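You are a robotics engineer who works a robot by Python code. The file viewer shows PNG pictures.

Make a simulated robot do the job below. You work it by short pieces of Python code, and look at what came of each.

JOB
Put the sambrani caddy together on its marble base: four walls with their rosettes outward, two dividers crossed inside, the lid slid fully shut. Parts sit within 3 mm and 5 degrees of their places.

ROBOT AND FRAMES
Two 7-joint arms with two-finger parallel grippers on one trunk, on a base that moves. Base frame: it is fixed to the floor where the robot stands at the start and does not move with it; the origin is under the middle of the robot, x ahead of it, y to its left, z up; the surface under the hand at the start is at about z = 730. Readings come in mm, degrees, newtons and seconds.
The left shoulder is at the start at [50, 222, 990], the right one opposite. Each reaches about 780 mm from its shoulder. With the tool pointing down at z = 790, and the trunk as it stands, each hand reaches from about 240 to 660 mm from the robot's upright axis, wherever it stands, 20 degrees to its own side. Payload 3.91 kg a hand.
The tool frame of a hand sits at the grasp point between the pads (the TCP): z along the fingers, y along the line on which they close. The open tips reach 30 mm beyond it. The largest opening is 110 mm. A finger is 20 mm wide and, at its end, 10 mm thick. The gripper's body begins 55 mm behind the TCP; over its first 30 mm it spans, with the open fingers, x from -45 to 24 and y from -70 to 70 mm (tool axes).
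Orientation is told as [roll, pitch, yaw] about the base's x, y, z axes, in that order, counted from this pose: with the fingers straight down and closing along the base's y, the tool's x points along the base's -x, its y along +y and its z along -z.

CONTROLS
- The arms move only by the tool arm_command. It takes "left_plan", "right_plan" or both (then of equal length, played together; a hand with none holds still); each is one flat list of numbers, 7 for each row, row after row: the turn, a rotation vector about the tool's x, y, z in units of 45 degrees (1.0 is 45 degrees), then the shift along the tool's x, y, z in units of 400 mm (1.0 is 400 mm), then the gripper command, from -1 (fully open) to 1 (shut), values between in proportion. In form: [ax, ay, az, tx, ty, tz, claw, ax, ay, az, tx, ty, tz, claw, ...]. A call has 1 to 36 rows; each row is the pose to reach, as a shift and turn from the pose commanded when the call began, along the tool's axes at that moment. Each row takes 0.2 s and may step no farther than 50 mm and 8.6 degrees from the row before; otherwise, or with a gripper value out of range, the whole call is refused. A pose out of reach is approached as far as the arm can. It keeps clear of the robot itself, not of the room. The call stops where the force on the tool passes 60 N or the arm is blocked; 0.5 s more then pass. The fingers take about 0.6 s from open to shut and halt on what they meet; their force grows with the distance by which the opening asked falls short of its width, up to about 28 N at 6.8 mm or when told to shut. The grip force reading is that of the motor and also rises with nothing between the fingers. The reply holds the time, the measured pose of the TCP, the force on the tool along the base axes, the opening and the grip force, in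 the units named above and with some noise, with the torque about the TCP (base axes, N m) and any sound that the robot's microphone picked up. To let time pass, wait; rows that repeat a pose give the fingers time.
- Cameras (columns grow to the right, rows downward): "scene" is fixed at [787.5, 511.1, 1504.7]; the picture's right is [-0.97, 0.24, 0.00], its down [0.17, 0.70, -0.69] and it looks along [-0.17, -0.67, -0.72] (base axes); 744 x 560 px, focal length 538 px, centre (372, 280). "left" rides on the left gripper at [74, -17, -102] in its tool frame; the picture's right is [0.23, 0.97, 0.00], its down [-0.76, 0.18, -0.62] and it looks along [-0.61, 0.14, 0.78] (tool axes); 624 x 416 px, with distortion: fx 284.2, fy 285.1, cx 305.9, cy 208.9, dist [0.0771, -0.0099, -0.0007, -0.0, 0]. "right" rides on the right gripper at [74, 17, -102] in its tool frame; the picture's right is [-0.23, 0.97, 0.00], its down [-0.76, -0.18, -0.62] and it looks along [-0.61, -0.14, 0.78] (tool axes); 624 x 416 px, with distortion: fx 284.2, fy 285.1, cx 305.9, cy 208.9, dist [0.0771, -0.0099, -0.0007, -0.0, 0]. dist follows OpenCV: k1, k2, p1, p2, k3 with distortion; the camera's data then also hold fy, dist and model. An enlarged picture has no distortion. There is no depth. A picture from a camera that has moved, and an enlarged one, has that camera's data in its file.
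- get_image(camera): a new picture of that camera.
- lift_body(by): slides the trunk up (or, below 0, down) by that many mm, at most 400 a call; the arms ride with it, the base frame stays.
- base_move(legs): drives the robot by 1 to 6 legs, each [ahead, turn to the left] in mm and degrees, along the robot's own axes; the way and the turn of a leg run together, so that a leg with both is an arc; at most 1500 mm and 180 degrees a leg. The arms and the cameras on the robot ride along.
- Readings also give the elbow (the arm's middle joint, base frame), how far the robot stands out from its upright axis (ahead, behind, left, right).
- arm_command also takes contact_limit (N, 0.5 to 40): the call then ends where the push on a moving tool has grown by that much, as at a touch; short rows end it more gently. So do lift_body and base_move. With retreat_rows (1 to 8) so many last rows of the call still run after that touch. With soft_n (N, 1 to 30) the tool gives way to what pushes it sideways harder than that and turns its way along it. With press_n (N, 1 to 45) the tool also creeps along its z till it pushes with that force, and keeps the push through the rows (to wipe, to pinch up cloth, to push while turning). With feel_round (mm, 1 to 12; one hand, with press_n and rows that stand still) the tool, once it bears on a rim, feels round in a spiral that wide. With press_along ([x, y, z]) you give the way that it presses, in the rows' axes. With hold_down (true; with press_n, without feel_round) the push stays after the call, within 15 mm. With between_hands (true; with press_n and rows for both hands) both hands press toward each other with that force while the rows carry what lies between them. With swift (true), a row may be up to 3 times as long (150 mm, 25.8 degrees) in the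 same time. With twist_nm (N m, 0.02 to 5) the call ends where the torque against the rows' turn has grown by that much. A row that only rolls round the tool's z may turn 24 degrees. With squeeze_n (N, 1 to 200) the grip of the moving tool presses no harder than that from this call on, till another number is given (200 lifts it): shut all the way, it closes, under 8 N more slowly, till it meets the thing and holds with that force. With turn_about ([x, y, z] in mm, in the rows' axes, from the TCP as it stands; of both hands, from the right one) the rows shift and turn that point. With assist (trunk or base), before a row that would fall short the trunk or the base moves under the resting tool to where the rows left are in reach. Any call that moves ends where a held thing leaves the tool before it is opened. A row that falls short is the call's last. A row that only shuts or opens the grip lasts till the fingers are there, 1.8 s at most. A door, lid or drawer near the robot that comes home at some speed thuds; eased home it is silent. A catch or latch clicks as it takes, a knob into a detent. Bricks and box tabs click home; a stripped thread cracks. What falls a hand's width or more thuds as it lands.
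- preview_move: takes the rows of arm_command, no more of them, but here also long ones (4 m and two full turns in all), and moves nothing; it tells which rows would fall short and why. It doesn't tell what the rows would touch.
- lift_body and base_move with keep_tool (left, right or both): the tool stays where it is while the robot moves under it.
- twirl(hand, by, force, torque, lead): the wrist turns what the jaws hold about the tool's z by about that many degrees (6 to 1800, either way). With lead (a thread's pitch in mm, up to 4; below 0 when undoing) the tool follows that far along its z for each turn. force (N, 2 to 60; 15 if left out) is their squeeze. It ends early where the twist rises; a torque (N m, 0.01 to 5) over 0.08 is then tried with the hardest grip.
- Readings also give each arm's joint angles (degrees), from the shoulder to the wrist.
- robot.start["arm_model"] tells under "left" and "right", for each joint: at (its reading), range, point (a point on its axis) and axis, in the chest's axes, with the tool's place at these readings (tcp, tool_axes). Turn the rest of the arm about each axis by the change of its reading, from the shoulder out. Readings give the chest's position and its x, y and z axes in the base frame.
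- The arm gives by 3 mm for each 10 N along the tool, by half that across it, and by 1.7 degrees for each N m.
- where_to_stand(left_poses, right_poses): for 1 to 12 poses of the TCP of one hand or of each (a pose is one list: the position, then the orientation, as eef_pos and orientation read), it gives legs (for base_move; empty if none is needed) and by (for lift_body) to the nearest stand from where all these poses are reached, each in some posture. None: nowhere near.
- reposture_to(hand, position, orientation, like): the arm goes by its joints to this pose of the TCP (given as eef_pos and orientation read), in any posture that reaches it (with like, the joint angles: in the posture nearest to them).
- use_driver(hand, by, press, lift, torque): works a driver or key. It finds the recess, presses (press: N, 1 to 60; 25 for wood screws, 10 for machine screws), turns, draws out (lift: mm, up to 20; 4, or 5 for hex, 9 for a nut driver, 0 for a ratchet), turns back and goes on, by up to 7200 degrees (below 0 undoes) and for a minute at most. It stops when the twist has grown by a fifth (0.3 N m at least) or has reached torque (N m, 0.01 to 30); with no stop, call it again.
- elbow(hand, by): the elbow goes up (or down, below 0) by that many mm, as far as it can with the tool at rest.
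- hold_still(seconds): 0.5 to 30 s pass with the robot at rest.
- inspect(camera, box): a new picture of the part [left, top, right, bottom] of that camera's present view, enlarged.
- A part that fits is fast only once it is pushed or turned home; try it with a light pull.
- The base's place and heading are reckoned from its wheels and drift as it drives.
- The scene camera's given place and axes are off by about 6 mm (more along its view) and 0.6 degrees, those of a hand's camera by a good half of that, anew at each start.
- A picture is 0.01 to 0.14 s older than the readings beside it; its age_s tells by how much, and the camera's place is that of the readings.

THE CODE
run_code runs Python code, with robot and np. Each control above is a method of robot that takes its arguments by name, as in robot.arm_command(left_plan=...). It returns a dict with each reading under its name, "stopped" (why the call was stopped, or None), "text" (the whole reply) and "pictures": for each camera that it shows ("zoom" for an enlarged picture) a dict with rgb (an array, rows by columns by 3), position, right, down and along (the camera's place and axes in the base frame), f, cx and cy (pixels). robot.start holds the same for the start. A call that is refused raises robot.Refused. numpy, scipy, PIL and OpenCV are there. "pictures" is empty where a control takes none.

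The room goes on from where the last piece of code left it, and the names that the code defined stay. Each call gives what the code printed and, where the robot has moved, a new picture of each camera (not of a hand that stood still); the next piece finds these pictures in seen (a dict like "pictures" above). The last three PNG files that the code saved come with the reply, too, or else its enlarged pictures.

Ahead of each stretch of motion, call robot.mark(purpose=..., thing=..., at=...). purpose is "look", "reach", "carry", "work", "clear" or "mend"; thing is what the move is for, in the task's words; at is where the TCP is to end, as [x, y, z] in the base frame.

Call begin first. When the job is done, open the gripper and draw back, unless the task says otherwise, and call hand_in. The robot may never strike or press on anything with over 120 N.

Request:
begin()

```text
The code runs in /workdir/runs/start0.
t: 0.0
left_eef_pos: [499.3, 78.8, 1010.0]
left_orientation: [0.0, 0.0, 0.0]
left_ft_force: [0.1, 0.1, -0.7]
left_moment: [0.01, 0.01, -0.02]
left_gripper_width: 110.2
left_grip_force: 0.0
left_joint angles: [110.9, 15.3, -82.5, 64.5, -76.6, 110.0, -127.0]
left_elbow: [319.9, 281.2, 1096.7]
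right_eef_pos: [373.9, -321.5, 1004.8]
right_orientation: [0.0, 0.0, -0.1]
right_ft_force: [-0.1, -0.9, -0.2]
right_moment: [0.04, 0.0, 0.01]
right_gripper_width: 109.9
right_grip_force: 0.1
right_joint angles: [-14.4, 129.0, 30.2, 102.9, -50.8, 91.4, -151.2]
right_elbow: [115.1, -447.4, 1175.0]
trunk travel left (down, up): [-232.0, 250.0]
robot x, y, heading: [1.8, 0.4, -0.1]
stands out: [547.0, 293.0, 349.0, 521.0]
chest position: [-0.3, -1.0, 989.0]
chest axes: [[1.0, 0.0, 0.0], [0.0, 1.0, 0.0], [0.0, 0.0, 1.0]]
at 0 s; pictures: scene, right, left
```

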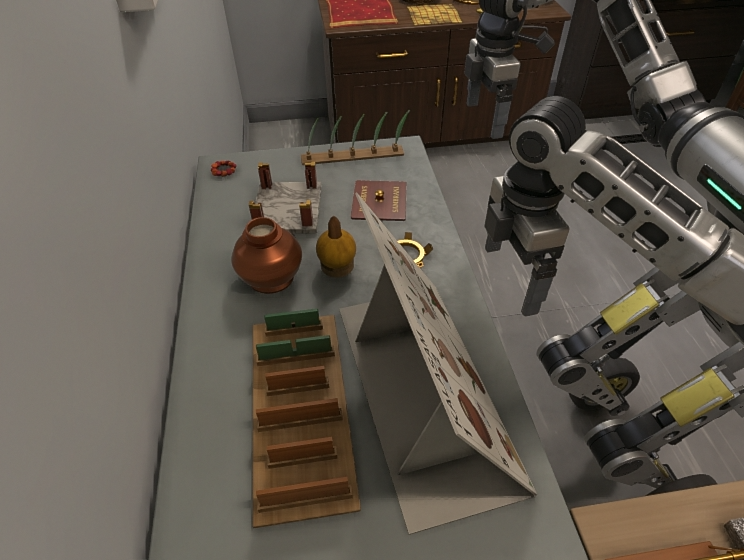

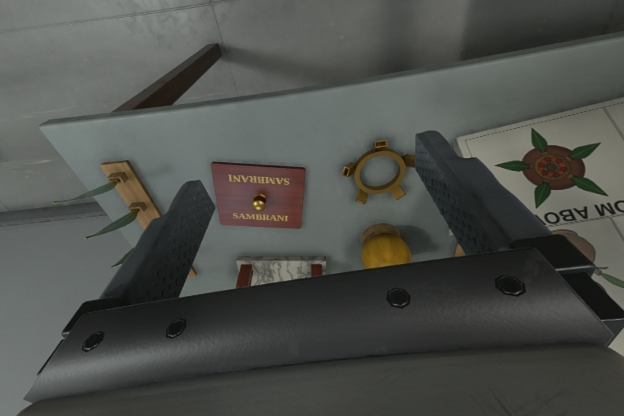

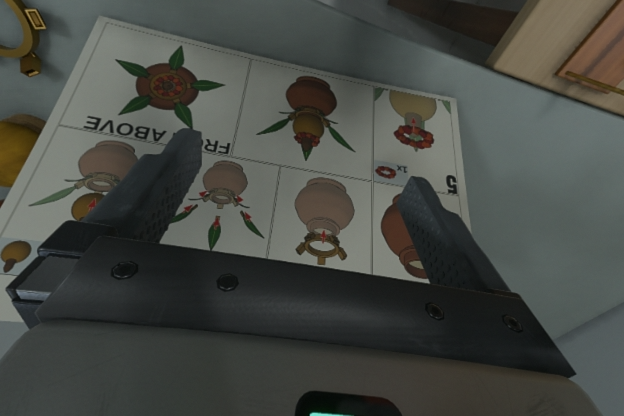

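```python
from PIL import Image
import cv2
print({k:(v if k not in('pictures','text','arm_model') else '...') for k,v in robot.start.items()})
print(robot.start['arm_model'])
def sv(p,name): Image.fromarray(p['rgb']).save(name)
Z={}
for nm,box in [('base',[235,150,335,250]),('rack',[230,295,380,535]),('lid',[335,165,425,235])]:
    r=robot.inspect(camera='scene',box=box)
    p=r['pictures']['zoom']; Z[nm]=p
    print(nm,p['rgb'].shape,{k:v for k,v in p.items() if k!='rgb'})
    sv(p,nm+'.png')
```

```text
{'stopped': None, 'text': '...', 't': 0.0, 'left_eef_pos': [499.3, 78.8, 1010.0], 'left_orientation': [0.0, 0.0, 0.0], 'left_ft_force': [0.1, 0.1, -0.7], 'left_moment': [0.01, 0.01, -0.02], 'left_gripper_width': 110.2, 'left_grip_force': 0.0, 'left_joint angles': [110.9, 15.3, -82.5, 64.5, -76.6, 110.0, -127.0], 'left_elbow': [319.9, 281.2, 1096.7], 'right_eef_pos': [373.9, -321.5, 1004.8], 'right_orientation': [0.0, 0.0, -0.1], 'right_ft_force': [-0.1, -0.9, -0.2], 'right_moment': [0.04, 0.0, 0.01], 'right_gripper_width': 109.9, 'right_grip_force': 0.1, 'right_joint angles': [-14.4, 129.0, 30.2, 102.9, -50.8, 91.4, -151.2], 'right_elbow': [115.1, -447.4, 1175.0], 'trunk travel left (down, up)': [-232.0, 250.0], 'robot x, y, heading': [1.8, 0.4, -0.1], 'stands out': [547.0, 293.0, 349.0, 521.0], 'chest position': [-0.3, -1.0, 989.0], 'chest axes': [[1.0, 0.0, 0.0], [0.0, 1.0, 0.0], [0.0, 0.0, 1.0]], 'pictures': '...', 'arm_model': '...'}
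{'left': {'at': [110.88, 15.27, -82.46, 64.51, -76.6, 110.04, -127.04], 'range': [[-66.0, 170.0], [-23.0, 147.0], [-147.0, 147.0], [2.0, 144.0], [-164.0, 164.0], [-115.0, 115.0], [-172.0, 172.0]], 'point': [[50.0, 157.8, 0.0], [50.0, 222.2, 0.0], [130.5, 245.8, 30.7], [322.2, 281.5, 106.6], [388.9, 225.4, 142.6], [499.7, 78.5, 209.7], [499.7, 78.5, 154.7]], 'axis': [[0.0, -1.0, 0.0], [-0.3564, 0.0, 0.9343], [-0.9013, -0.2634, -0.3439], [0.3856, -0.1265, -0.9139], [-0.5659, 0.7499, -0.3426], [0.7982, 0.6023, -0.0001], [0.0001, 0.0, 1.0]], 'slides': [False, False, False, False, False, False, False], 'tcp': [499.7, 78.5, 19.7], 'tool_axes': [[-1.0, 0.0001, 0.0001], [0.0001, 1.0, 0.0], [-0.0001, 0.0, -1.0]]}, 'right': {'at': [-14.38, 129.01, 30.22, 102.89, -50.82, 91.35, -151.17], 'range': [[-66.0, 170.0], [-23.0, 147.0], [-147.0, 147.0], [2.0, 144.0], [-164.0, 164.0], [-115.0, 115.0], [-172.0, 172.0]], 'point': [[50.0, -157.8, 0.0], [50.0, -222.2, 0.0], [64.0, -291.6, 54.4], [115.2, -447.1, 184.8], [203.1, -416.4, 199.6], [374.6, -322.0, 204.3], [374.6, -321.9, 149.3]], 'axis': [[0.0, -1.0, 0.0], [-0.9687, 0.0, 0.2483], [0.1563, -0.777, 0.6098], [-0.3208, 0.544, 0.7754], [0.8757, 0.4822, 0.024], [-0.4824, 0.876, 0.0007], [0.0, 0.0008, -1.0]], 'slides': [False, False, False, False, False, False, False], 'tcp': [374.6, -321.8, 14.3], 'tool_axes': [[-1.0, -0.0003, 0.0], [-0.0003, 1.0, 0.0008], [0.0, 0.0008, -1.0]]}}
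base (560, 744, 3) {'position': array([ 787.5,  511.1, 1504.7]), 'right': array([-0.9707,  0.2405,  0.    ]), 'down': array([ 0.1731,  0.6989, -0.6939]), 'along': array([-0.1669, -0.6736, -0.72  ]), 'f': 3010.3, 'cx': 859.2, 'cy': 728.0, 'age_s': 0.054}
rack (560, 744, 3) {'position': array([ 787.5,  511.1, 1504.7]), 'right': array([-0.9707,  0.2405,  0.    ]), 'down': array([ 0.1731,  0.6989, -0.6939]), 'along': array([-0.1669, -0.6736, -0.72  ]), 'f': 1254.3, 'cx': 528.3, 'cy': -35.0, 'age_s': 0.054}
lid (560, 744, 3) {'position': array([ 787.5,  511.1, 1504.7]), 'right': array([-0.9707,  0.2405,  0.    ]), 'down': array([ 0.1731,  0.6989, -0.6939]), 'along': array([-0.1669, -0.6736, -0.72  ]), 'f': 4300.4, 'cx': 308.0, 'cy': 920.0, 'age_s': 0.054}
at 0 s; pictures: base.png, rack.png, lid.png
```

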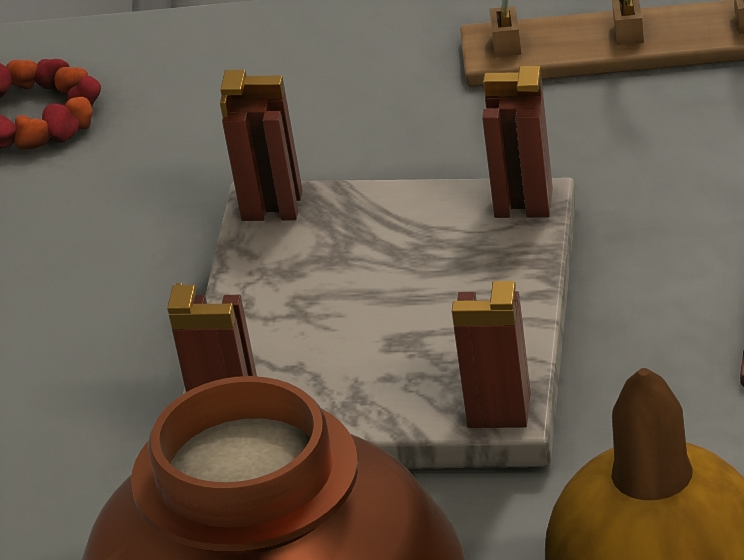

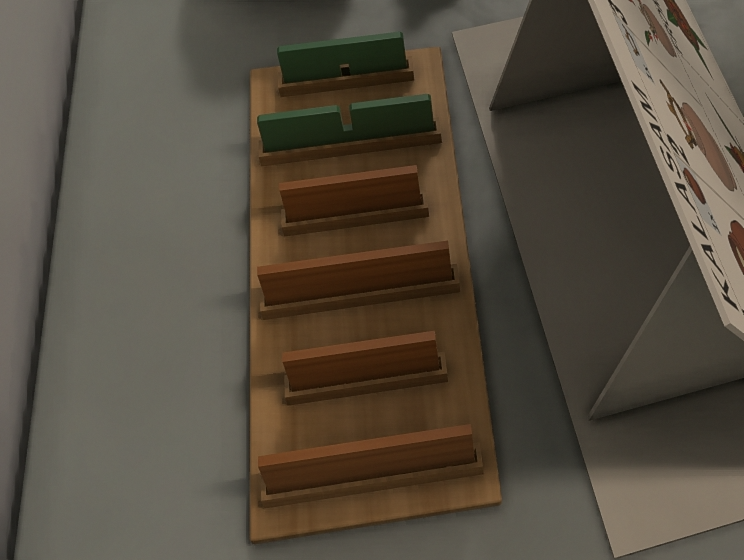

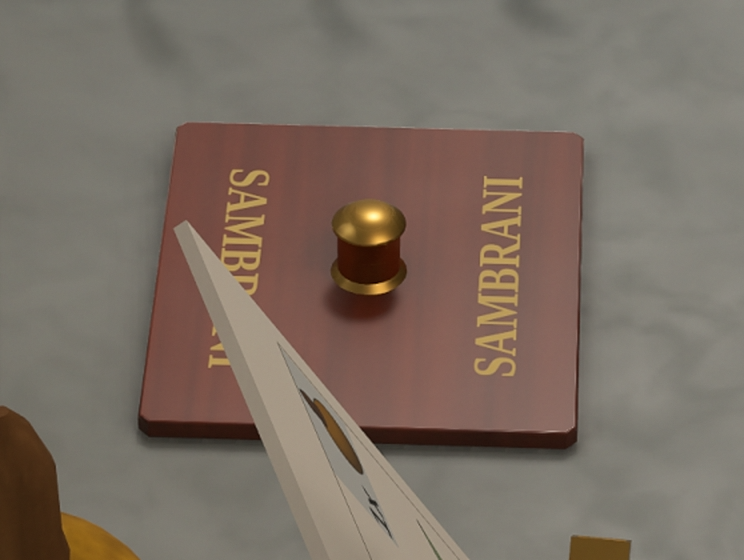

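```python
def ray(p,u,v):
    if 'dist' in p and p.get('dist') is not None:
        K=np.array([[p['f'],0,p['cx']],[0,p.get('fy',p['f']),p['cy']],[0,0,1]])
        x,y=cv2.undistortPoints(np.array([[[u,v]]],float),K,np.array(p['dist'],float))[0,0]
    else:
        x=(u-p['cx'])/p['f']; y=(v-p['cy'])/p['f']
    d=np.array(p['along'])+x*np.array(p['right'])+y*np.array(p['down'])
    return np.array(p['position'],float),d/np.linalg.norm(d)
def atz(p,u,v,z):
    o,d=ray(p,u,v); return o+d*(z-o[2])/d[2]
def proj(p,X):
    X=np.atleast_2d(np.array(X,float))-np.array(p['position'])
    R=np.array([p['right'],p['down'],p['along']])
    c=X@np.linalg.inv(R)
    if p.get('dist') is not None:
        K=np.array([[p['f'],0,p['cx']],[0,p.get('fy',p['f']),p['cy']],[0,0,1]])
        return cv2.projectPoints(c,np.zeros(3),np.zeros(3),K,np.array(p['dist'],float))[0][:,0]
    return np.c_[p['cx']+p['f']*c[:,0]/c[:,2],p['cy']+p['f']*c[:,1]/c[:,2]]
def tri(obs):
    A=np.zeros((3,3));b=np.zeros(3);rs=[]
    for p,u,v in obs:
        o,d=ray(p,u,v);M=np.eye(3)-np.outer(d,d);A+=M;b+=M@o;rs.append((M,o))
    X=np.linalg.solve(A,b)
    return X,[round(float(np.linalg.norm(M@(X-o))),1) for M,o in rs]
np.set_printoptions(precision=1,suppress=True)
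p=Z['base']
print('base corners')
for uv in [(232,180),(574,178),(549,444)]: print(atz(p,*uv,742))
print(atz(p,549,466,730))
print('posts feet')
for uv in [(241,220),(298,220),(495,217),(551,216),(468,427),(526,427)]: print(atz(p,*uv,742))
p=Z['lid']
for uv in [(178,123),(584,132),(577,432),(139,418)]: print('lid',atz(p,*uv,736))
p=Z['rack']
for uv in [(250,69),(440,48),(500,500),(250,541)]: print('rack',atz(p,*uv,736))
for a,b in [((278,46),(403,33)),((258,116),(430,95)),((280,184),(417,167)),((258,269),(448,243)),((283,354),(435,333)),((259,459),(471,427))]:
    A,B=atz(p,*a,780),atz(p,*b,780); print(A,B,np.linalg.norm(A-B))
for nm,box in [('p12',[252,155,292,195]),('p13',[290,155,330,195]),('p14',[245,190,325,235])]:
    r=robot.inspect(camera='scene',box=box)
    p=r['pictures']['zoom']; Z[nm]=p
    sv(p,nm+'.png')
S0=robot.start['pictures']
for k in S0: print(k,{a:b for a,b in S0[k].items() if a!='rgb'})
```

```text
base corners
[ 792.4 -582.1  742. ]
[ 650.5 -548.4  742. ]
[ 690.5 -379.5  742. ]
[ 691.3 -380.6  730. ]
posts feet
[ 791.6 -552.7  742. ]
[ 768.3 -547.   742. ]
[ 687.6 -529.1  742. ]
[ 664.7 -524.1  742. ]
[ 719.4 -397.1  742. ]
[ 697.5 -391.7  742. ]
lid [ 567.  -542.3  736. ]
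lid [ 449.2 -508.3  736. ]
lid [ 491.1 -373.4  736. ]
lid [ 608.3 -408.7  736. ]
rack [ 849.6 -150.3  736. ]
rack [ 700.1 -135.5  736. ]
rack [733.7 222.9 736. ]
rack [882.2 210.6 736. ]
[ 823.5 -129.9  780. ] [ 729.6 -120.   780. ] 94.43013142596836
[844.4 -67.3 780. ] [720.8 -56.3 780. ] 124.11618801991197
[835.3  -5.1 780. ] [741.4   3.7 780. ] 94.29316949908883
[856.2  57.4 780. ] [732.4  68.1 780. ] 124.25994177288818
[846.9 120.6 780. ] [753.  129.4 780. ] 94.23822869130575
[867.5 182.8 780. ] [743.8 193.8 780. ] 124.19011584676146
scene {'position': array([ 787.5,  511.1, 1504.7]), 'right': array([-1. ,  0.2,  0. ]), 'down': array([ 0.2,  0.7, -0.7]), 'along': array([-0.2, -0.7, -0.7]), 'f': 537.5, 'cx': 372.0, 'cy': 280.0, 'age_s': 0.054}
right {'position': array([ 300.6, -304. , 1106.6]), 'right': array([0.2, 1. , 0. ]), 'down': array([ 0.8, -0.2,  0.6]), 'along': array([ 0.6, -0.1, -0.8]), 'f': 284.2, 'cx': 305.9, 'cy': 208.9, 'fy': 285.1, 'dist': array([ 0.1, -0. , -0. , -0. ,  0. ]), 'model': 'radial', 'age_s': 0.019}
left {'position': array([ 424.9,   61.9, 1110.6]), 'right': array([-0.2,  1. , -0. ]), 'down': array([0.8, 0.2, 0.6]), 'along': array([ 0.6,  0.1, -0.8]), 'f': 284.2, 'cx': 305.9, 'cy': 208.9, 'fy': 285.1, 'dist': array([ 0.1, -0. , -0. , -0. ,  0. ]), 'model': 'radial', 'age_s': 0.051}
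at 0 s; pictures: p12.png, p13.png, p14.png
```

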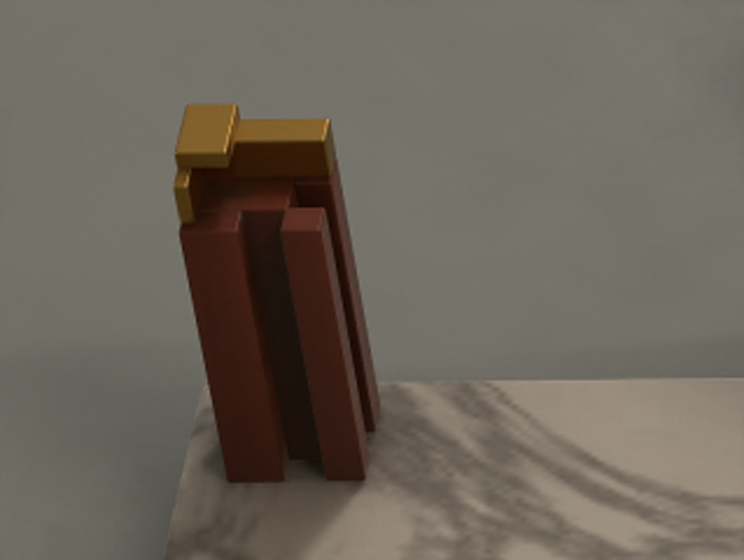

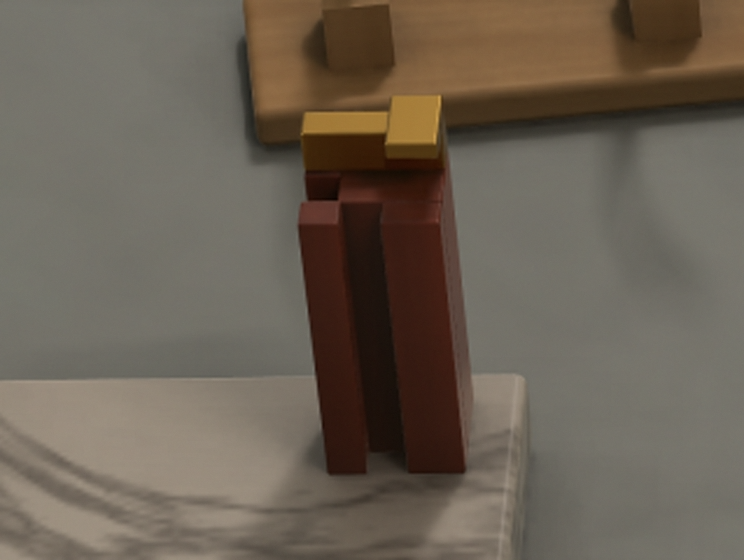

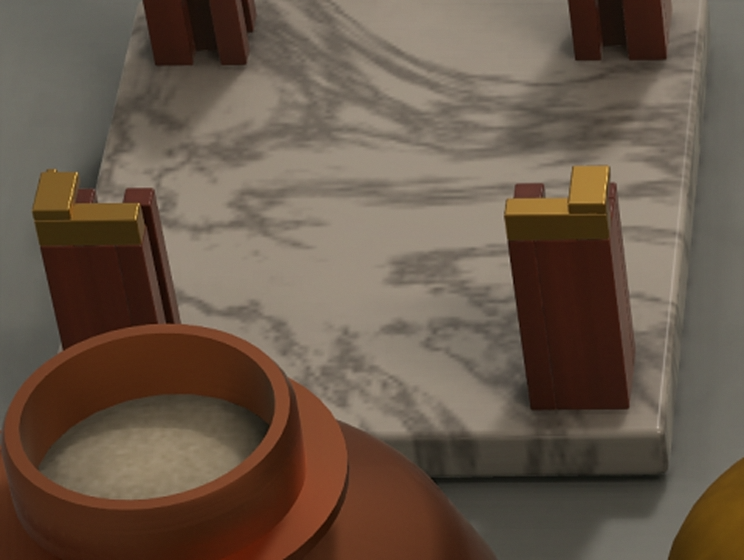

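```python
p=S0['scene']
print('table')
for uv in [(418,137),(586,559),(199,156),(150,559)]: print(atz(p,*uv,730))
print('table from right cam')
for uv in [(40,125),(300,90),(620,40)]: print(atz(S0['right'],*uv,730))
print('easel foot')
for uv in [(341,308),(408,532),(535,495),(358,342),(400,473)]: print(atz(p,*uv,732))
for z in (900,920,940,960,980):
    print(z,atz(p,356,194,z),atz(p,457,432,z))
print('easel bottom',atz(S0['left'],98,16,735),atz(S0['left'],457,97,735))
print('pot',atz(p,268,275,730),[atz(p,261,229,z) for z in (830,850,870)])
print('coco',atz(p,337,267,730),[atz(p,334,216,z) for z in (830,850,870)])
print('side table', [atz(p,572,509,z) for z in (600,700,730)],tri([(p,572,509),(S0['left'],492,66)]))
for nm,box in [('r1',[245,300,345,375]),('r2',[245,360,355,440]),('robot',[480,230,744,560])]:
    r=robot.inspect(camera='scene',box=box)
    p=r['pictures']['zoom']; Z[nm]=p
    sv(p,nm+'.png')
```

```text
table
[ 359.2 -702.9  730. ]
[455.1 356.9 730. ]
[ 933.6 -751.1  730. ]
[1019.8  216.9  730. ]
table from right cam
[ 377.3 -679.2  730. ]
[ 405.1 -335.8  730. ]
[442.6  14.1 730. ]
easel foot
[ 683.4 -154.2  732. ]
[676.1 267.3 732. ]
[483.8 262.4 732. ]
[670.  -67.7 732. ]
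[663.7 184.1 732. ]
900 [ 623.  -275.9  900. ] [608.3 222.1 900. ]
920 [ 628.4 -249.9  920. ] [614.3 231.6 920. ]
940 [ 633.8 -223.9  940. ] [620.2 241.2 940. ]
960 [ 639.3 -197.8  960. ] [626.1 250.8 960. ]
980 [ 644.7 -171.8  980. ] [632.  260.3 980. ]
easel bottom [ 514.5 -143.1  735. ] [498.7 274.3 735. ]
pot [ 808.5 -277.8  730. ] [array([ 805.2, -303.3,  830. ]), array([ 804.7, -279.1,  850. ]), array([ 804.1, -255. ,  870. ])]
coco [ 668.7 -266.8  730. ] [array([ 661.7, -308. ,  830. ]), array([ 665.4, -283.8,  850. ]), array([ 669.1, -259.5,  870. ])]
side table [array([382.8, 256. , 600. ]), array([427.5, 284.2, 700. ]), array([440.9, 292.7, 730. ])] (array([453.2, 293.2, 742.7]), [7.0, 7.0])
at 0 s; pictures: r1.png, r2.png, robot.png
```

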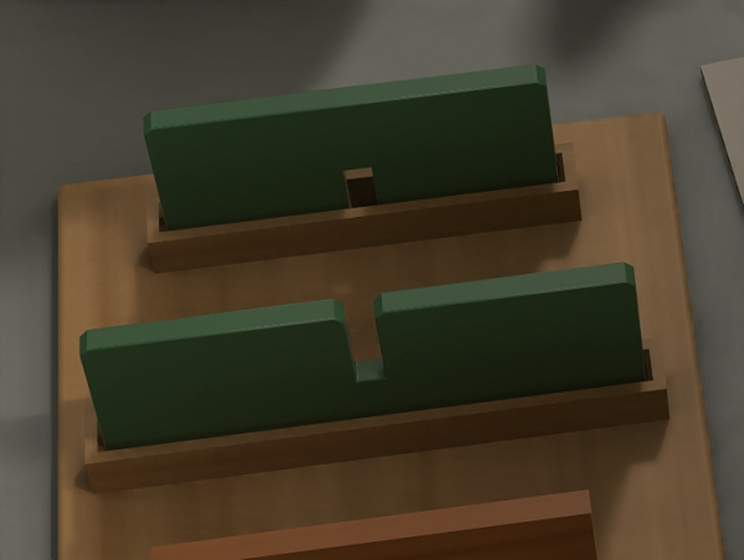

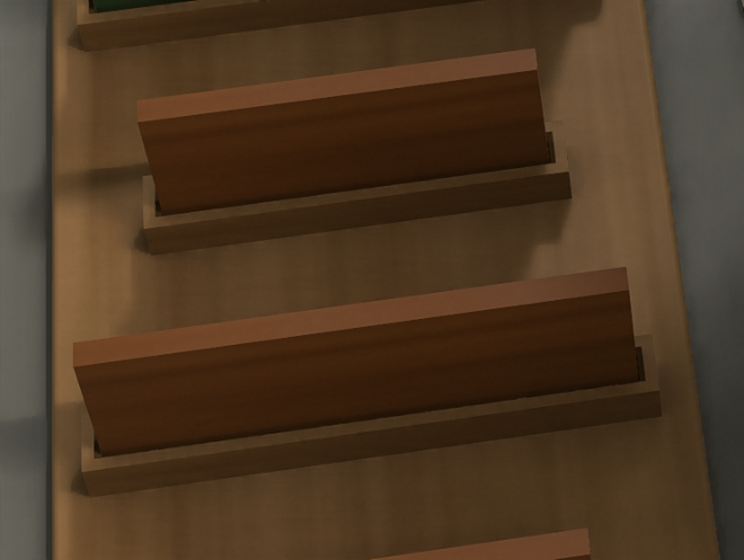

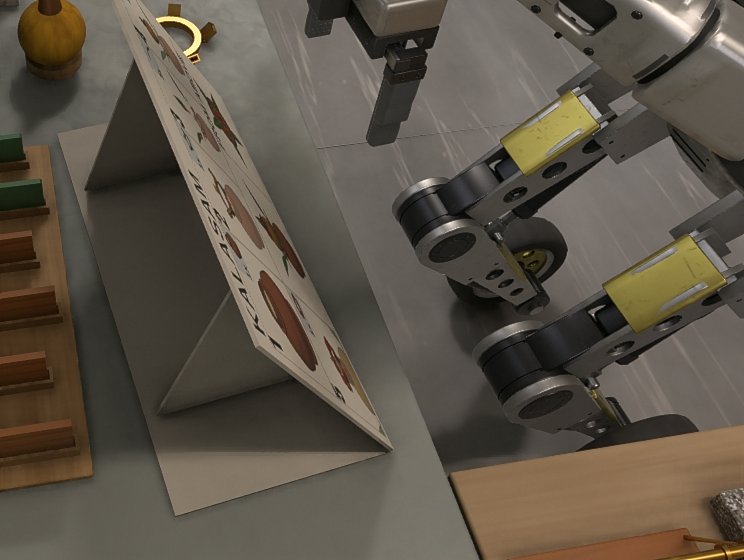

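```python
def q(**k):
    try:
        r=robot.where_to_stand(**k); print(k,'\n   ->',r['text'])
    except Exception as e: print('ref',e)
q(left_poses=[[805,188,795,0,0,-5]])
q(right_poses=[[805,188,795,0,0,-5]])
q(right_poses=[[790,-490,795,0,0,77]])
q(left_poses=[[805,188,795,0,0,-5],[776,-125,795,0,0,-5]],right_poses=[[790,-490,795,0,0,77],[720,-545,795,0,0,-13]])
q(right_poses=[[805,188,795,0,0,-5],[776,-125,795,0,0,-5],[790,-490,795,0,0,77],[720,-545,795,0,0,-13]])
q(left_poses=[[805,188,795,0,0,-5],[776,-125,795,0,0,-5],[790,-490,795,0,0,77],[720,-545,795,0,0,-13]])
for x in (850,900,950,1000): q(left_poses=[[x,100,795,0,0,-5]])
p=S0['scene']
def aty(p,u,v,y):
    o,d=ray(p,u,v); return o+d*(y-o[1])/d[1]
for y in (100,130,160,190):
    print(y,aty(p,562,362,-y),aty(p,615,455,y))
print(robot.preview_move(left_plan=[0,0,0,-0.1,0,0,-1]))
```

```text
{'left_poses': [[805, 188, 795, 0, 0, -5]]} 
   -> legs: [[300.0, 0.0]]
by: 0.0
{'right_poses': [[805, 188, 795, 0, 0, -5]]} 
   -> legs: [[0.0, 26.6], [167.7, 0.0], [0.0, 33.4]]
by: 0.0
{'right_poses': [[790, -490, 795, 0, 0, 77]]} 
   -> legs: [[0.0, -45.0], [318.2, 0.0], [0.0, 60.0]]
by: 0.0
{'left_poses': [[805, 188, 795, 0, 0, -5], [776, -125, 795, 0, 0, -5]], 'right_poses': [[790, -490, 795, 0, 0, 77], [720, -545, 795, 0, 0, -13]]} 
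   -> legs: [[300.0, 0.0]]
by: 0.0
{'right_poses': [[805, 188, 795, 0, 0, -5], [776, -125, 795, 0, 0, -5], [790, -490, 795, 0, 0, 77], [720, -545, 795, 0, 0, -13]]} 
   -> legs: [[0.0, -18.4], [237.2, 0.0], [0.0, 78.4]]
by: 0.0
{'left_poses': [[805, 188, 795, 0, 0, -5], [776, -125, 795, 0, 0, -5], [790, -490, 795, 0, 0, 77], [720, -545, 795, 0, 0, -13]]} 
   -> legs: [[0.0, -33.7], [270.4, 0.0], [0.0, -56.3]]
by: 0.0
{'left_poses': [[850, 100, 795, 0, 0, -5]]} 
   -> legs: [[0.0, -18.4], [237.2, 0.0], [0.0, -11.6]]
by: 0.0
{'left_poses': [[900, 100, 795, 0, 0, -5]]} 
   -> legs: [[225.0, 0.0], [0.0, -60.0]]
by: 0.0
{'left_poses': [[950, 100, 795, 0, 0, -5]]} 
   -> legs: [[225.0, 0.0], [0.0, -60.0]]
by: 0.0
{'left_poses': [[1000, 100, 795, 0, 0, -5]]} 
   -> legs: None
by: None
100 [ 174.3 -100.   457.6] [118.  100.  351.9]
130 [ 144.2 -130.   406.2] [166.8 130.  436. ]
160 [ 114.1 -160.   354.7] [215.7 160.  520.1]
190 [  84.  -190.   303.3] [264.5 190.  604.3]
{'stopped': None, 'text': 'every row is in reach', 'every row is in reach': '', 'pictures': {}}
at 0 s; pictures: scene
```

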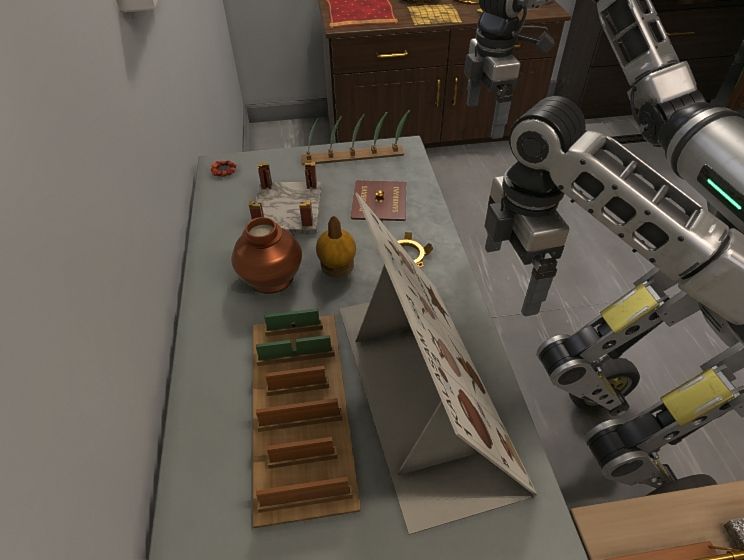

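```python
from scipy.spatial.transform import Rotation as Rot
from scipy.optimize import least_squares, minimize
AM=robot.start['arm_model']
R0=np.diag([-1.,1,-1])
def Rori(o): return Rot.from_euler('xyz',o,degrees=True).as_matrix()@R0
def Rz(a): return Rot.from_euler('z',a,degrees=True).as_matrix()
def rotm(ax,a):
    K=np.array([[0,-ax[2],ax[1]],[ax[2],0,-ax[0]],[-ax[1],ax[0],0]]);return np.eye(3)+np.sin(a)*K+(1-np.cos(a))*K@K
def fk(q,hand='left'):
    m=AM[hand];R=np.eye(3);t=np.zeros(3);pts=[];axs=[]
    for i in range(7):
        p=np.array(m['point'][i]);a=np.array(m['axis'][i]);a=a/np.linalg.norm(a)
        pts.append(R@p+t);axs.append(R@a)
        Ri=rotm(a,np.radians(q[i]-m['at'][i]))
        t=t+R@(p-Ri@p);R=R@Ri
    return R@np.array(m['tcp'])+t,R@np.array(m['tool_axes']).T,np.array(pts),np.array(axs)
P=np.array(AM['left']['point']);L1=np.linalg.norm(P[3]-P[1]);L2=np.linalg.norm(P[5]-P[3]);print(L1,L2)
def segd(a,b,c,d):
    s=np.linspace(0,1,41)[:,None];A=a+(b-a)*s;B=c+(d-c)*s
    return np.linalg.norm(A[:,None]-B[None],axis=2).min()
E1,E2=np.array([650,-160,992.]),np.array([637,270,992.])
def elb(S,W,sw):
    d=np.linalg.norm(W-S)
    if d>L1+L2-3: return None
    u=(W-S)/d;a=(L1**2-L2**2+d*d)/2/d;h=np.sqrt(L1**2-a*a)
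    up=np.array([0,0,1.])-u*u[2];up/=np.linalg.norm(up)
    return S+a*u+h*rotm(u,np.radians(sw))@up
T=[(805,188),(800,125),(794,63),(788,0),(782,-62),(776,-125),(790,-490),(720,-545),(529,-458)]
for sx,sy in [(400,-150),(440,-160)]:
  for sz in (1090,1140,1190,1240):
    S=np.array([sx,sy,sz],float);out=[]
    for x,y in T:
        W=np.array([x,y,985.]);o=[]
        for sw in (0,-45,-70):
            E=elb(S,W,sw)
            o.append('--' if E is None else '%d'%segd(E,W,E1,E2))
        out.append('%d:'%np.linalg.norm(W-S)+'/'.join(o))
    print(S,out)
for nm,cam,box in [('rb','right',[205,150,345,295]),('arm','scene',[470,70,744,330]),('rr','right',[440,0,624,300])]:
    r=robot.inspect(camera=cam,box=box)
    p=r['pictures']['zoom']; Z[nm]=p
    sv(p,nm+'.png')
```

```text
298.28323787970385 288.6950986767874
[ 400. -150. 1090.] ['537:105/73/47', '496:116/81/50', '460:120/87/53', '429:119/91/57', '405:116/95/62', '391:112/98/69', '527:248/172/122', '519:285/201/149', '350:312/232/151']
[ 400. -150. 1140.] ['549:109/82/58', '509:122/90/61', '473:125/95/63', '443:124/99/67', '421:121/102/72', '407:116/104/78', '540:256/189/141', '531:294/218/168', '368:316/247/170']
[ 400. -150. 1190.] ['565:109/87/70', '526:124/96/71', '492:128/101/73', '463:127/104/76', '442:124/107/80', '428:119/108/85', '556:257/202/162', '548:297/232/188', '391:318/259/187']
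[ 400. -150. 1240.] ['585:--/--/--', '548:123/101/81', '515:129/105/81', '487:128/108/83', '467:125/110/87', '455:120/110/91', '576:245/211/187', '568:290/243/212', '420:319/268/202']
[ 440. -160. 1090.] ['515:120/82/51', '471:128/89/53', '431:128/93/56', '397:127/97/60', '370:123/101/66', '353:118/105/75', '492:272/196/143', '487:304/220/165', '328:314/247/178']
[ 440. -160. 1140.] ['527:126/91/63', '484:132/97/64', '446:133/101/66', '413:131/105/70', '388:127/108/76', '371:121/111/84', '505:282/214/160', '500:315/238/182', '347:318/262/194']
[ 440. -160. 1190.] ['544:127/98/74', '502:135/103/75', '465:136/107/76', '434:134/110/79', '410:129/113/84', '395:123/114/91', '522:287/227/175', '518:321/252/198', '372:320/272/208']
[ 440. -160. 1240.] ['565:124/102/85', '525:136/108/84', '489:137/111/85', '460:135/114/87', '437:130/116/91', '423:124/116/97', '544:286/235/191', '540:320/261/214', '402:321/280/220']
at 0 s; pictures: rb.png, arm.png, rr.png
```

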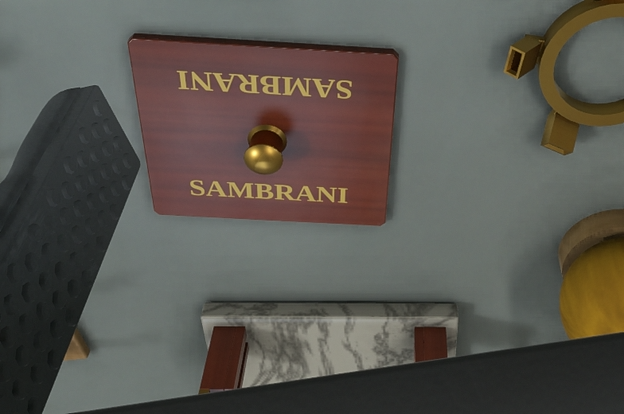

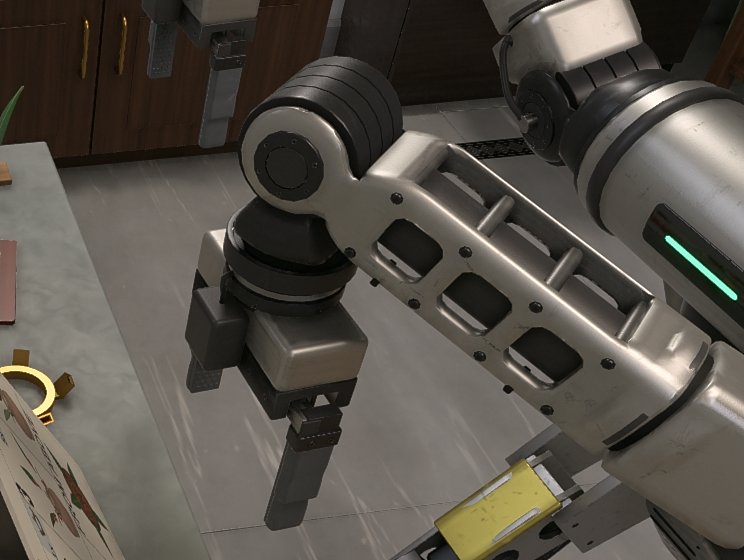

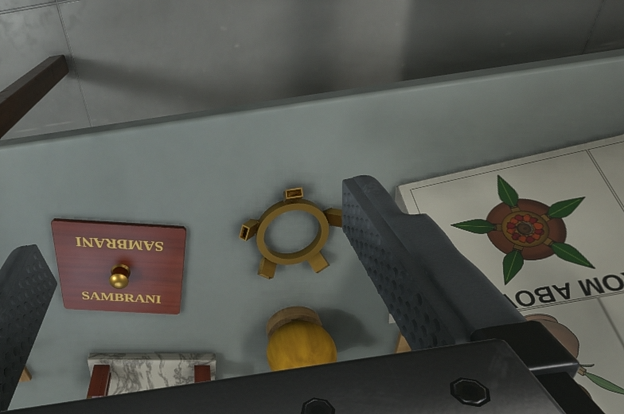

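```python
def q(**k):
    r=robot.where_to_stand(**k)
    if r['legs'] is None: return None
    x=y=h=0
    for a,t in r['legs']:
        x+=a*np.cos(np.radians(h));y+=a*np.sin(np.radians(h));h+=t
    return round(x),round(y),round(h),r['by']
for x,y in [(900,-300),(930,-300),(960,-300),(990,-300),(930,-150),(960,-150),(975,-150),(930,-500),(960,-500),(700,700),(300,900)]:
    print(x,y,q(left_poses=[[x,y,795,0,0,175]]))
print(q(left_poses=[[805,188,795,0,0,175],[776,-125,795,0,0,175],[790,-490,795,0,0,-103],[720,-545,795,0,0,167],[755,-415,795,0,0,-13],[529,-458,770,0,0,167]]))
p=S0['scene']
print(aty(p,632,310,-122),aty(p,695,397,122),aty(p,680,270,-122),aty(p,740,365,122))
def ik(X,R,q0,chest,h,sw=0):
    Xc=Rz(-h)@(np.array(X)-chest);Rc=Rz(-h)@R
    S=np.array([50,222.2,0]);W=Xc-190*Rc[:,2];E=elb(S,W,sw)
    if E is None: return None
    def f(q):
        x,r,pts,_=fk(q)
        return np.r_[x-Xc,200*Rot.from_matrix(r@Rc.T).as_rotvec(),0.2*(pts[3]-E)]
    return least_squares(f,q0).x
for bx,by,h in [(215,-303,-35),(200,-272,-45)]:
  for sw in (0,-30,30):
    print(bx,by,h,sw);q0=np.array(AM['left']['at'])
    for X,yw in [((529,-458,770),77),((720,-545,795),167),((790,-490,795),257),((755,-415,795),77),((755,-415,795),-13),((755,-415,895),77),((776,-125,795),175),((788,0,795),175),((805,188,795),175)]:
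        s=ik(X,Rori([0,0,yw]),q0,np.array([bx,by,1110.]),h,sw)
        print('  ',X,yw,s)
        if s is not None:q0=s
```

```text
900 -300 (225, -150, -90, 0.0)
930 -300 (225, -225, -90, 0.0)
960 -300 (225, -225, -90, 0.0)
990 -300 (225, -225, -90, 0.0)
930 -150 (225, -75, -90, 0.0)
960 -150 (225, -75, -90, 0.0)
975 -150 (225, -75, -90, 0.0)
930 -500 (525, -975, 0, 0.0)
960 -500 (525, -975, 0, 0.0)
700 700 None
300 900 (75, 150, 0, 0.0)
(225, -150, -90, 0.0)
[  21.8 -122.   577.8] [ 52.  122.  605.6] [ -50.4 -122.   689. ] [  2.2 122.  694.4]
215 -303 -35 0
   (529, -458, 770) 77 [ 123.2  -25.6 -164.3  109.1    0.1   10.5  -38.4]
   (720, -545, 795) 167 [ 104.9  -14.1 -176.3   56.9    0.1   47.5   36.6]
   (790, -490, 795) 257 [ 102.1   -4.9 -179.    51.6    0.1   50.5  116.9]
   (755, -415, 795) 77 [ 114.1   -0.5 -179.8   80.3    0.1   33.8  292.5]
   (755, -415, 795) -13 [ 114.1   -0.5 -179.8   80.3    0.1   33.8  202.5]
   (755, -415, 895) 77 [ 128.8   -0.4 -179.7   85.5    0.1   43.3  292.5]
   (776, -125, 795) 175 [ 127.1   32.4 -202.1   98.5    0.1   22.1  351.3]
   (788, 0, 795) 175 [ 131.8   47.1 -213.3   88.     0.1   29.   334.7]
   (805, 188, 795) 175 [ 121.2   71.1 -209.9   46.2    0.1   53.5  316.3]
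215 -303 -35 -30
   (529, -458, 770) 77 [ 113.3   -3.6 -148.6  109.   -76.    28.1   22.9]
   (720, -545, 795) 167 [ 100.8   -0.8 -150.2   56.9  -37.9   52.2   54.4]
   (790, -490, 795) 257 [  98.9    7.5 -151.7   51.6  -36.5   54.7  132.6]
   (755, -415, 795) 77 [ 110.1   18.  -155.8   80.3  -46.4   41.7  -38. ]
   (755, -415, 795) -13 [ 110.1   18.  -155.8   80.3  -46.4   41.7 -128. ]
   (755, -415, 895) 77 [ 124.6   19.1 -156.5   85.5  -40.2   50.5  -41. ]
   (776, -125, 795) 175 [ 134.8   54.  -187.3   98.5  -58.2   34.1   34.7]
   (788, 0, 795) 175 [ 149.9   65.  -206.4   88.   -50.6   38.4    9.3]
   (805, 188, 795) 175 [ 143.    81.5 -203.4   46.2  -35.4   57.1  -30. ]
215 -303 -35 30
   (529, -458, 770) 77 [ 127.3  -49.3 -179.9  109.1   76.1   28.2  -99.5]
   (720, -545, 795) 167 [ 102.3  -27.9 -203.9   56.9   38.    52.3   18.8]
   (790, -490, 795) 257 [  99.2  -17.3 -206.8   51.6   36.7   54.7  101.2]
   (755, -415, 795) 77 [ 110.2  -19.  -203.9   80.3   46.5   41.7  -97. ]
   (755, -415, 795) -13 [ 110.2  -19.  -203.9   80.3   46.5   41.7 -187. ]
   (755, -415, 895) 77 [ 124.8  -20.  -202.9   85.5   40.3   50.6  -94. ]
   (776, -125, 795) 175 [ 115.1   13.1 -217.6   98.5   58.3   34.1  -51.9]
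   (788, 0, 795) 175 [ 115.3   31.1 -224.8   88.    50.7   38.4  -59.9]
   (805, 188, 795) 175 [ 104.4   61.7 -222.1   46.2   35.5   57.1  -57.4]
200 -272 -45 0
   (529, -458, 770) 77 [ 121.5  -18.2 -169.2  110.     0.2    9.7  -37.1]
   (720, -545, 795) 167 [ 105.7   -5.2 -178.6   59.7    0.1   46.    37.3]
   (790, -490, 795) 257 [ 103.7    4.3 -181.1   55.1    0.1   48.5  117.5]
   (755, -415, 795) 77 [ 115.3    8.  -183.8   82.7    0.1   32.3  -66.9]
   (755, -415, 795) -13 [ 115.3    8.  -183.8   82.7    0.1   32.3 -156.9]
   (755, -415, 895) 77 [ 130.2    6.8 -185.7   87.9    0.1   42.   -66.9]
   (776, -125, 795) 175 [ 132.7   39.9 -210.7  100.8    0.1   20.5   -8.8]
   (788, 0, 795) 175 [ 142.2   53.7 -226.1   90.4    0.1   27.5  -25.9]
   (805, 188, 795) 175 [ 153.8   77.3 -243.2   49.9    0.1   51.5  -44.4]
200 -272 -45 -30
   (529, -458, 770) 77 [ 113.5    4.6 -152.2  110.   -77.5   27.9   25.8]
   (720, -545, 795) 167 [ 102.     8.9 -152.2   59.7  -38.6   51.    56.3]
   (790, -490, 795) 257 [ 100.7   17.5 -153.7   55.1  -37.4   53.   134.6]
   (755, -415, 795) 77 [ 112.4   27.2 -159.9   82.7  -47.6   40.6  -35.9]
   (755, -415, 795) -13 [ 112.4   27.2 -159.9   82.7  -47.6   40.6 -125.9]
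   (755, -415, 895) 77 [ 128.1   27.  -163.    87.8  -40.9   49.6  -39.3]
   (776, -125, 795) 175 [ 148.7   60.3 -203.4  100.8  -60.2   33.2   36.8]
   (788, 0, 795) 175 [ 175.    67.7 -233.4   90.4  -52.1   37.4   10.6]
   (805, 188, 795) 175 [ 217.9   79.6 -278.9   49.9  -36.2   55.4  -29.3]
200 -272 -45 30
   (529, -458, 770) 77 [ 122.5  -42.3 -186.6  110.1   77.5   27.9  -99.6]
   (720, -545, 795) 167 [ 102.6  -19.4 -205.6   59.7   38.8   51.    18.3]
   (790, -490, 795) 257 [ 100.3   -8.8 -208.1   55.2   37.6   53.1  100.4]
   (755, -415, 795) 77 [ 110.2  -10.7 -206.9   82.8   47.7   40.7  -97.9]
   (755, -415, 795) -13 [ 110.2  -10.7 -206.9   82.8   47.7   40.7 -187.9]
   (755, -415, 895) 77 [ 124.3  -12.7 -208.2   87.9   41.    49.6  -94.4]
   (776, -125, 795) 175 [ 117.1   21.6 -222.4  100.8   60.3   33.2  -54.4]
   (788, 0, 795) 175 [ 119.4   39.7 -231.    90.4   52.2   37.4  -62.2]
   (805, 188, 795) 175 [ 115.2   70.5 -233.4   49.9   36.3   55.4  -59.4]
at 0 s; pictures: scene
```

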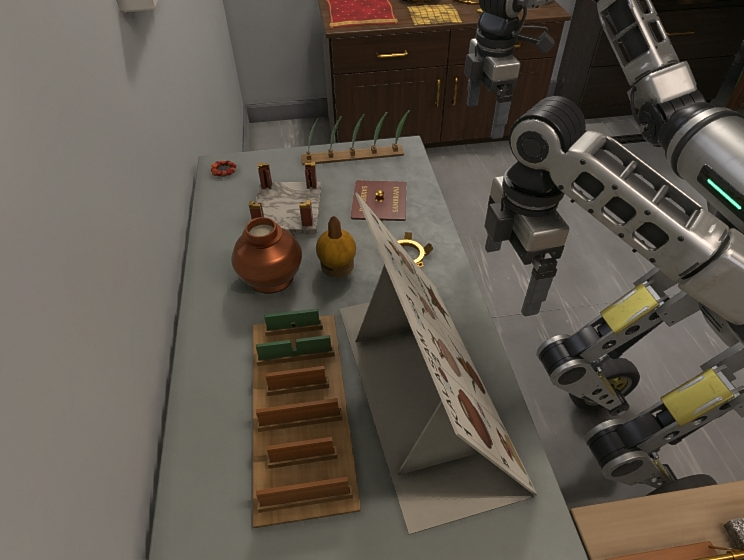

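```python
def rows_from(Xc,Rc,poses,g):
    out=[]
    for i,(X,R) in enumerate(poses):
        gi=g[i] if hasattr(g,'__len__') else g
        out+=list(Rot.from_matrix(Rc.T@R).as_rotvec(degrees=True)/45)+list(Rc.T@(np.array(X,float)-Xc)/400)+[gi]
    return [float(v) for v in out]
route=[((620,-470,1000),-90),((740,-470,950),-170),((790,-200,950),-185),((805,188,880),-185),((805,188,795),-185),((805,188,900),-185),((790,-200,950),-150),((790,-490,900),-103),((790,-490,795),-103),((790,-490,920),-103),((790,-200,950),-50),((800,125,880),-5),((800,125,795),-5),((800,125,900),-5),((790,-200,950),-100),((755,-415,920),-193),((755,-415,795),-193),((720,-545,900),-193),((720,-545,795),-193),((529,-458,850),-193),((529,-458,770),-193)]
X0=np.array(robot.start['right_eef_pos']);Rs=Rori(robot.start['right_orientation']);C0=np.array(robot.start['chest position'])
lim=np.array(AM['right']['range'])
def dls(q,X,R,it=30):
    q=q.copy()
    for _ in range(it):
        x,r,pts,ax=fk(q,'right')
        e=np.r_[(X-x)/1000,Rot.from_matrix(R@r.T).as_rotvec()*0.3]
        if np.linalg.norm(e)<3e-4:break
        J=np.r_[np.cross(ax,x-pts).T/1000,ax.T*0.3]
        for k in range(3):
            dq=np.degrees(J.T@np.linalg.solve(J@J.T+1e-4*np.eye(6),e))
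            bad=(q+dq<lim[:,0]+3)|(q+dq>lim[:,1]-3)
            if not bad.any():break
            J[:,bad]=0
        q=np.clip(q+dq,lim[:,0]+3,lim[:,1]-3)
    return q,np.linalg.norm(e)*1000
def sim(bx,by,h,cz,route,verbose=True):
    ch=np.array([bx,by,cz],float)
    poses=[(Rz(-h)@(np.array(X)-ch)+C0,Rori([0,0,y-h])) for X,y in route]
    try: print(bx,by,h,cz,robot.preview_move(right_plan=rows_from(X0,Rs,poses,-1))['text'])
    except Exception as e: print(e)
    q=np.array(AM['right']['at']);xp=ch+Rz(h)@(X0-C0);yp=h
    for X,y in route:
        for s in np.linspace(0,1,12)[1:]:
            q,e=dls(q,Rz(-h)@(xp+(np.array(X)-xp)*s-ch),Rori([0,0,yp+(y-yp)*s-h]))
        xp=np.array(X);yp=y
        pts=fk(q,'right')[2]@Rz(h).T+ch
        if verbose and X[2]<800: print('   ',X,y,q,'err%.1f'%e,pts[3],'clr %d %d'%(segd(pts[1],pts[3],E1,E2),segd(pts[3],pts[5],E1,E2)))
for bx,by,h in [(240,0,30),(225,-40,45),(225,-90,60)]:
    for cz in (1100,1170): sim(bx,by,h,cz,route)
```

```text
row 19 goes too far
    (805, 188, 795) -185 [  66.4    8.8  -59.6   45.8 -124.7   91.1   65.3] err0.1 [647.9 -54.2 990.8] clr 2 2
    (790, -490, 795) -103 [ 39.8  96.4 -75.7  61.8 -66.7  61.9 -86.8] err0.2 [ 539.1 -427.9 1113.8] clr 253 300
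    (800, 125, 795) -5 [  61.7   23.1  -60.8   66.  -120.5   93.8 -109.9] err0.1 [ 662.9 -128.9  975.8] clr 10 21
    (755, -415, 795) -193 [ 32.8 104.5 -71.8  87.1 -72.6  53.7  22.2] err0.2 [ 519.2 -433.6 1150.6] clr 265 265
    (720, -545, 795) -193 [ 41.5 105.9 -91.3  66.6 -53.4  53.6  -8.9] err0.2 [ 504.4 -440.8 1146.4] clr 268 339
    (529, -458, 770) -193 [  33.6  126.8 -110.5  114.7  -68.8   17.7    8.2] err0.1 [ 436.2 -431.6 1232.1] clr 277 322
row 19 goes too far
    (805, 188, 795) -185 [  63.1    3.7  -61.1   32.5 -126.4   80.6   59.9] err0.3 [ 629.3  -33.7 1043.8] clr 54 44
    (790, -490, 795) -103 [ 30.6  87.3 -74.9  52.6 -61.4  54.6 -91.4] err0.2 [ 561.3 -413.3 1143.9] clr 271 295
    (800, 125, 795) -5 [  57.4   20.1  -63.6   57.3 -122.7   84.4 -113.3] err0.1 [ 649.8 -118.6 1023.8] clr 31 31
    (755, -415, 795) -193 [ 19.1  95.9 -66.9  79.9 -71.3  44.9  20.6] err0.2 [ 546.3 -423.7 1184.4] clr 289 265
    (720, -545, 795) -193 [ 26.1  95.6 -89.5  58.  -39.4  44.9 -16.8] err0.2 [ 540.3 -427.5 1178.2] clr 290 333
    (529, -458, 770) -193 [  20.6  110.1 -109.5  106.4  -43.     3.2  -10.7] err0.1 [ 506.4 -433.1 1246.7] clr 308 319
row 18 goes too far
    (805, 188, 795) -185 [ 81.1  30.5 -97.6  56.7 -89.8  75.6  76.6] err0.1 [ 698.1  -70.6 1056.3] clr 71 81
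    (790, -490, 795) -103 [ 107.6  121.  -115.4   67.3  -94.5   77.2  -83.2] err0.2 [ 513.2 -439.9 1050.3] clr 239 302
    (800, 125, 795) -5 [ 81.   44.  -97.8  74.  -92.5  74.7 -99.2] err0.1 [ 712.5 -139.2 1061.9] clr 77 94
    (755, -415, 795) -193 [ 106.1  128.7 -114.3   91.5 -100.5   78.8   24. ] err0.2 [ 474.4 -449.2 1044.4] clr 248 265
    (720, -545, 795) -193 [ 106.7  133.3 -109.2   70.4  -98.6   79.8   -2.2] err0.1 [ 452.1 -451.7 1039. ] clr 251 341
    (529, -458, 770) -193 [  33.9  130.4 -130.3  115.6   -8.1    7.   -48.8] err0.2 [ 505.6 -408.1 1243.4] clr 255 314
row 18 goes too far
    (805, 188, 795) -185 [  82.2   22.6 -121.6   46.6  -70.1   60.3   70.7] err0.1 [ 683.4  -35.5 1121.6] clr 134 115
    (790, -490, 795) -103 [ 129.4  123.7 -129.5   58.9 -105.5   75.2  -87.5] err0.2 [ 520.9 -420.5 1063.6] clr 255 289
    (800, 125, 795) -5 [  85.2   36.4 -121.7   66.1  -78.5   56.9 -102.5] err0.1 [ 707.9 -101.4 1138.7] clr 152 129
    (755, -415, 795) -193 [ 131.   135.9 -125.9   84.4 -117.8   83.2   17.4] err0.2 [ 469.5 -419.1 1028.3] clr 265 256
    (720, -545, 795) -193 [ 127.   136.  -115.3   62.2 -114.    80.2   -7.8] err0.2 [ 462.5 -427.4 1042. ] clr 271 323
    (529, -458, 770) -193 [  49.8  120.7 -143.5  107.6  -24.1    1.7  -32.2] err3.0 [ 519.  -430.8 1249.2] clr 291 316
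row 18 goes too far
    (805, 188, 795) -185 [  84.4   47.5 -104.3   65.6  -85.7   71.6   82.9] err0.1 [ 728.   -75.6 1074.3] clr 89 115
    (790, -490, 795) -103 [ 111.5  142.8 -103.    73.1 -106.4   85.5  -84.1] err0.1 [ 507.9 -435.6 1013.3] clr 220 297
    (800, 125, 795) -5 [  84.5   60.3 -104.2   81.4  -89.9   70.8  -93.6] err0.1 [ 739.6 -141.  1079.6] clr 93 124
    (755, -415, 795) -193 [  54.6  132.5 -115.4   96.3  -60.9   39.3   16.9] err0.3 [ 564.2 -410.4 1201.7] clr 228 264
    (720, -545, 795) -193 [  62.1  134.6 -131.4   74.6  -39.5   44.1  -17.6] err0.2 [ 544.4 -426.2 1181. ] clr 229 332
    (529, -458, 770) -193 [  45.3  144.  -143.8  118.   -47.7    9.8  -10.6] err25.6 [ 513.7 -403.7 1253. ] clr 233 298
row 18 goes too far
    (805, 188, 795) -185 [-57.1 141.9   8.6  91.8 -49.7  30.8  78.9] err107.6 [ 703.9  -67.3 1281.5] clr 244 147
    (790, -490, 795) -103 [  81.8  123.6 -137.    65.1  -55.1   45.8  -92. ] err0.0 [ 587.  -418.6 1177.4] clr 255 307
    (800, 125, 795) -5 [  45.3   52.4  -55.2   74.  -113.8   80.3  -99.6] err0.1 [ 711.2 -143.9 1041.4] clr 71 79
    (755, -415, 795) -193 [  52.9  118.8 -127.6   89.2  -45.5   25.6    7.5] err0.0 [ 619.7 -387.7 1238.5] clr 260 264
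    (720, -545, 795) -193 [  78.1  130.6 -143.3   66.7  -44.3   41.1  -16.6] err0.0 [ 553.  -433.9 1192.6] clr 265 340
    (529, -458, 770) -193 [  60.6  143.3 -143.8  112.3  -85.7   21.    25.9] err61.1 [ 500.1 -432.9 1269.8] clr 273 284
at 0 s; pictures: scene
```

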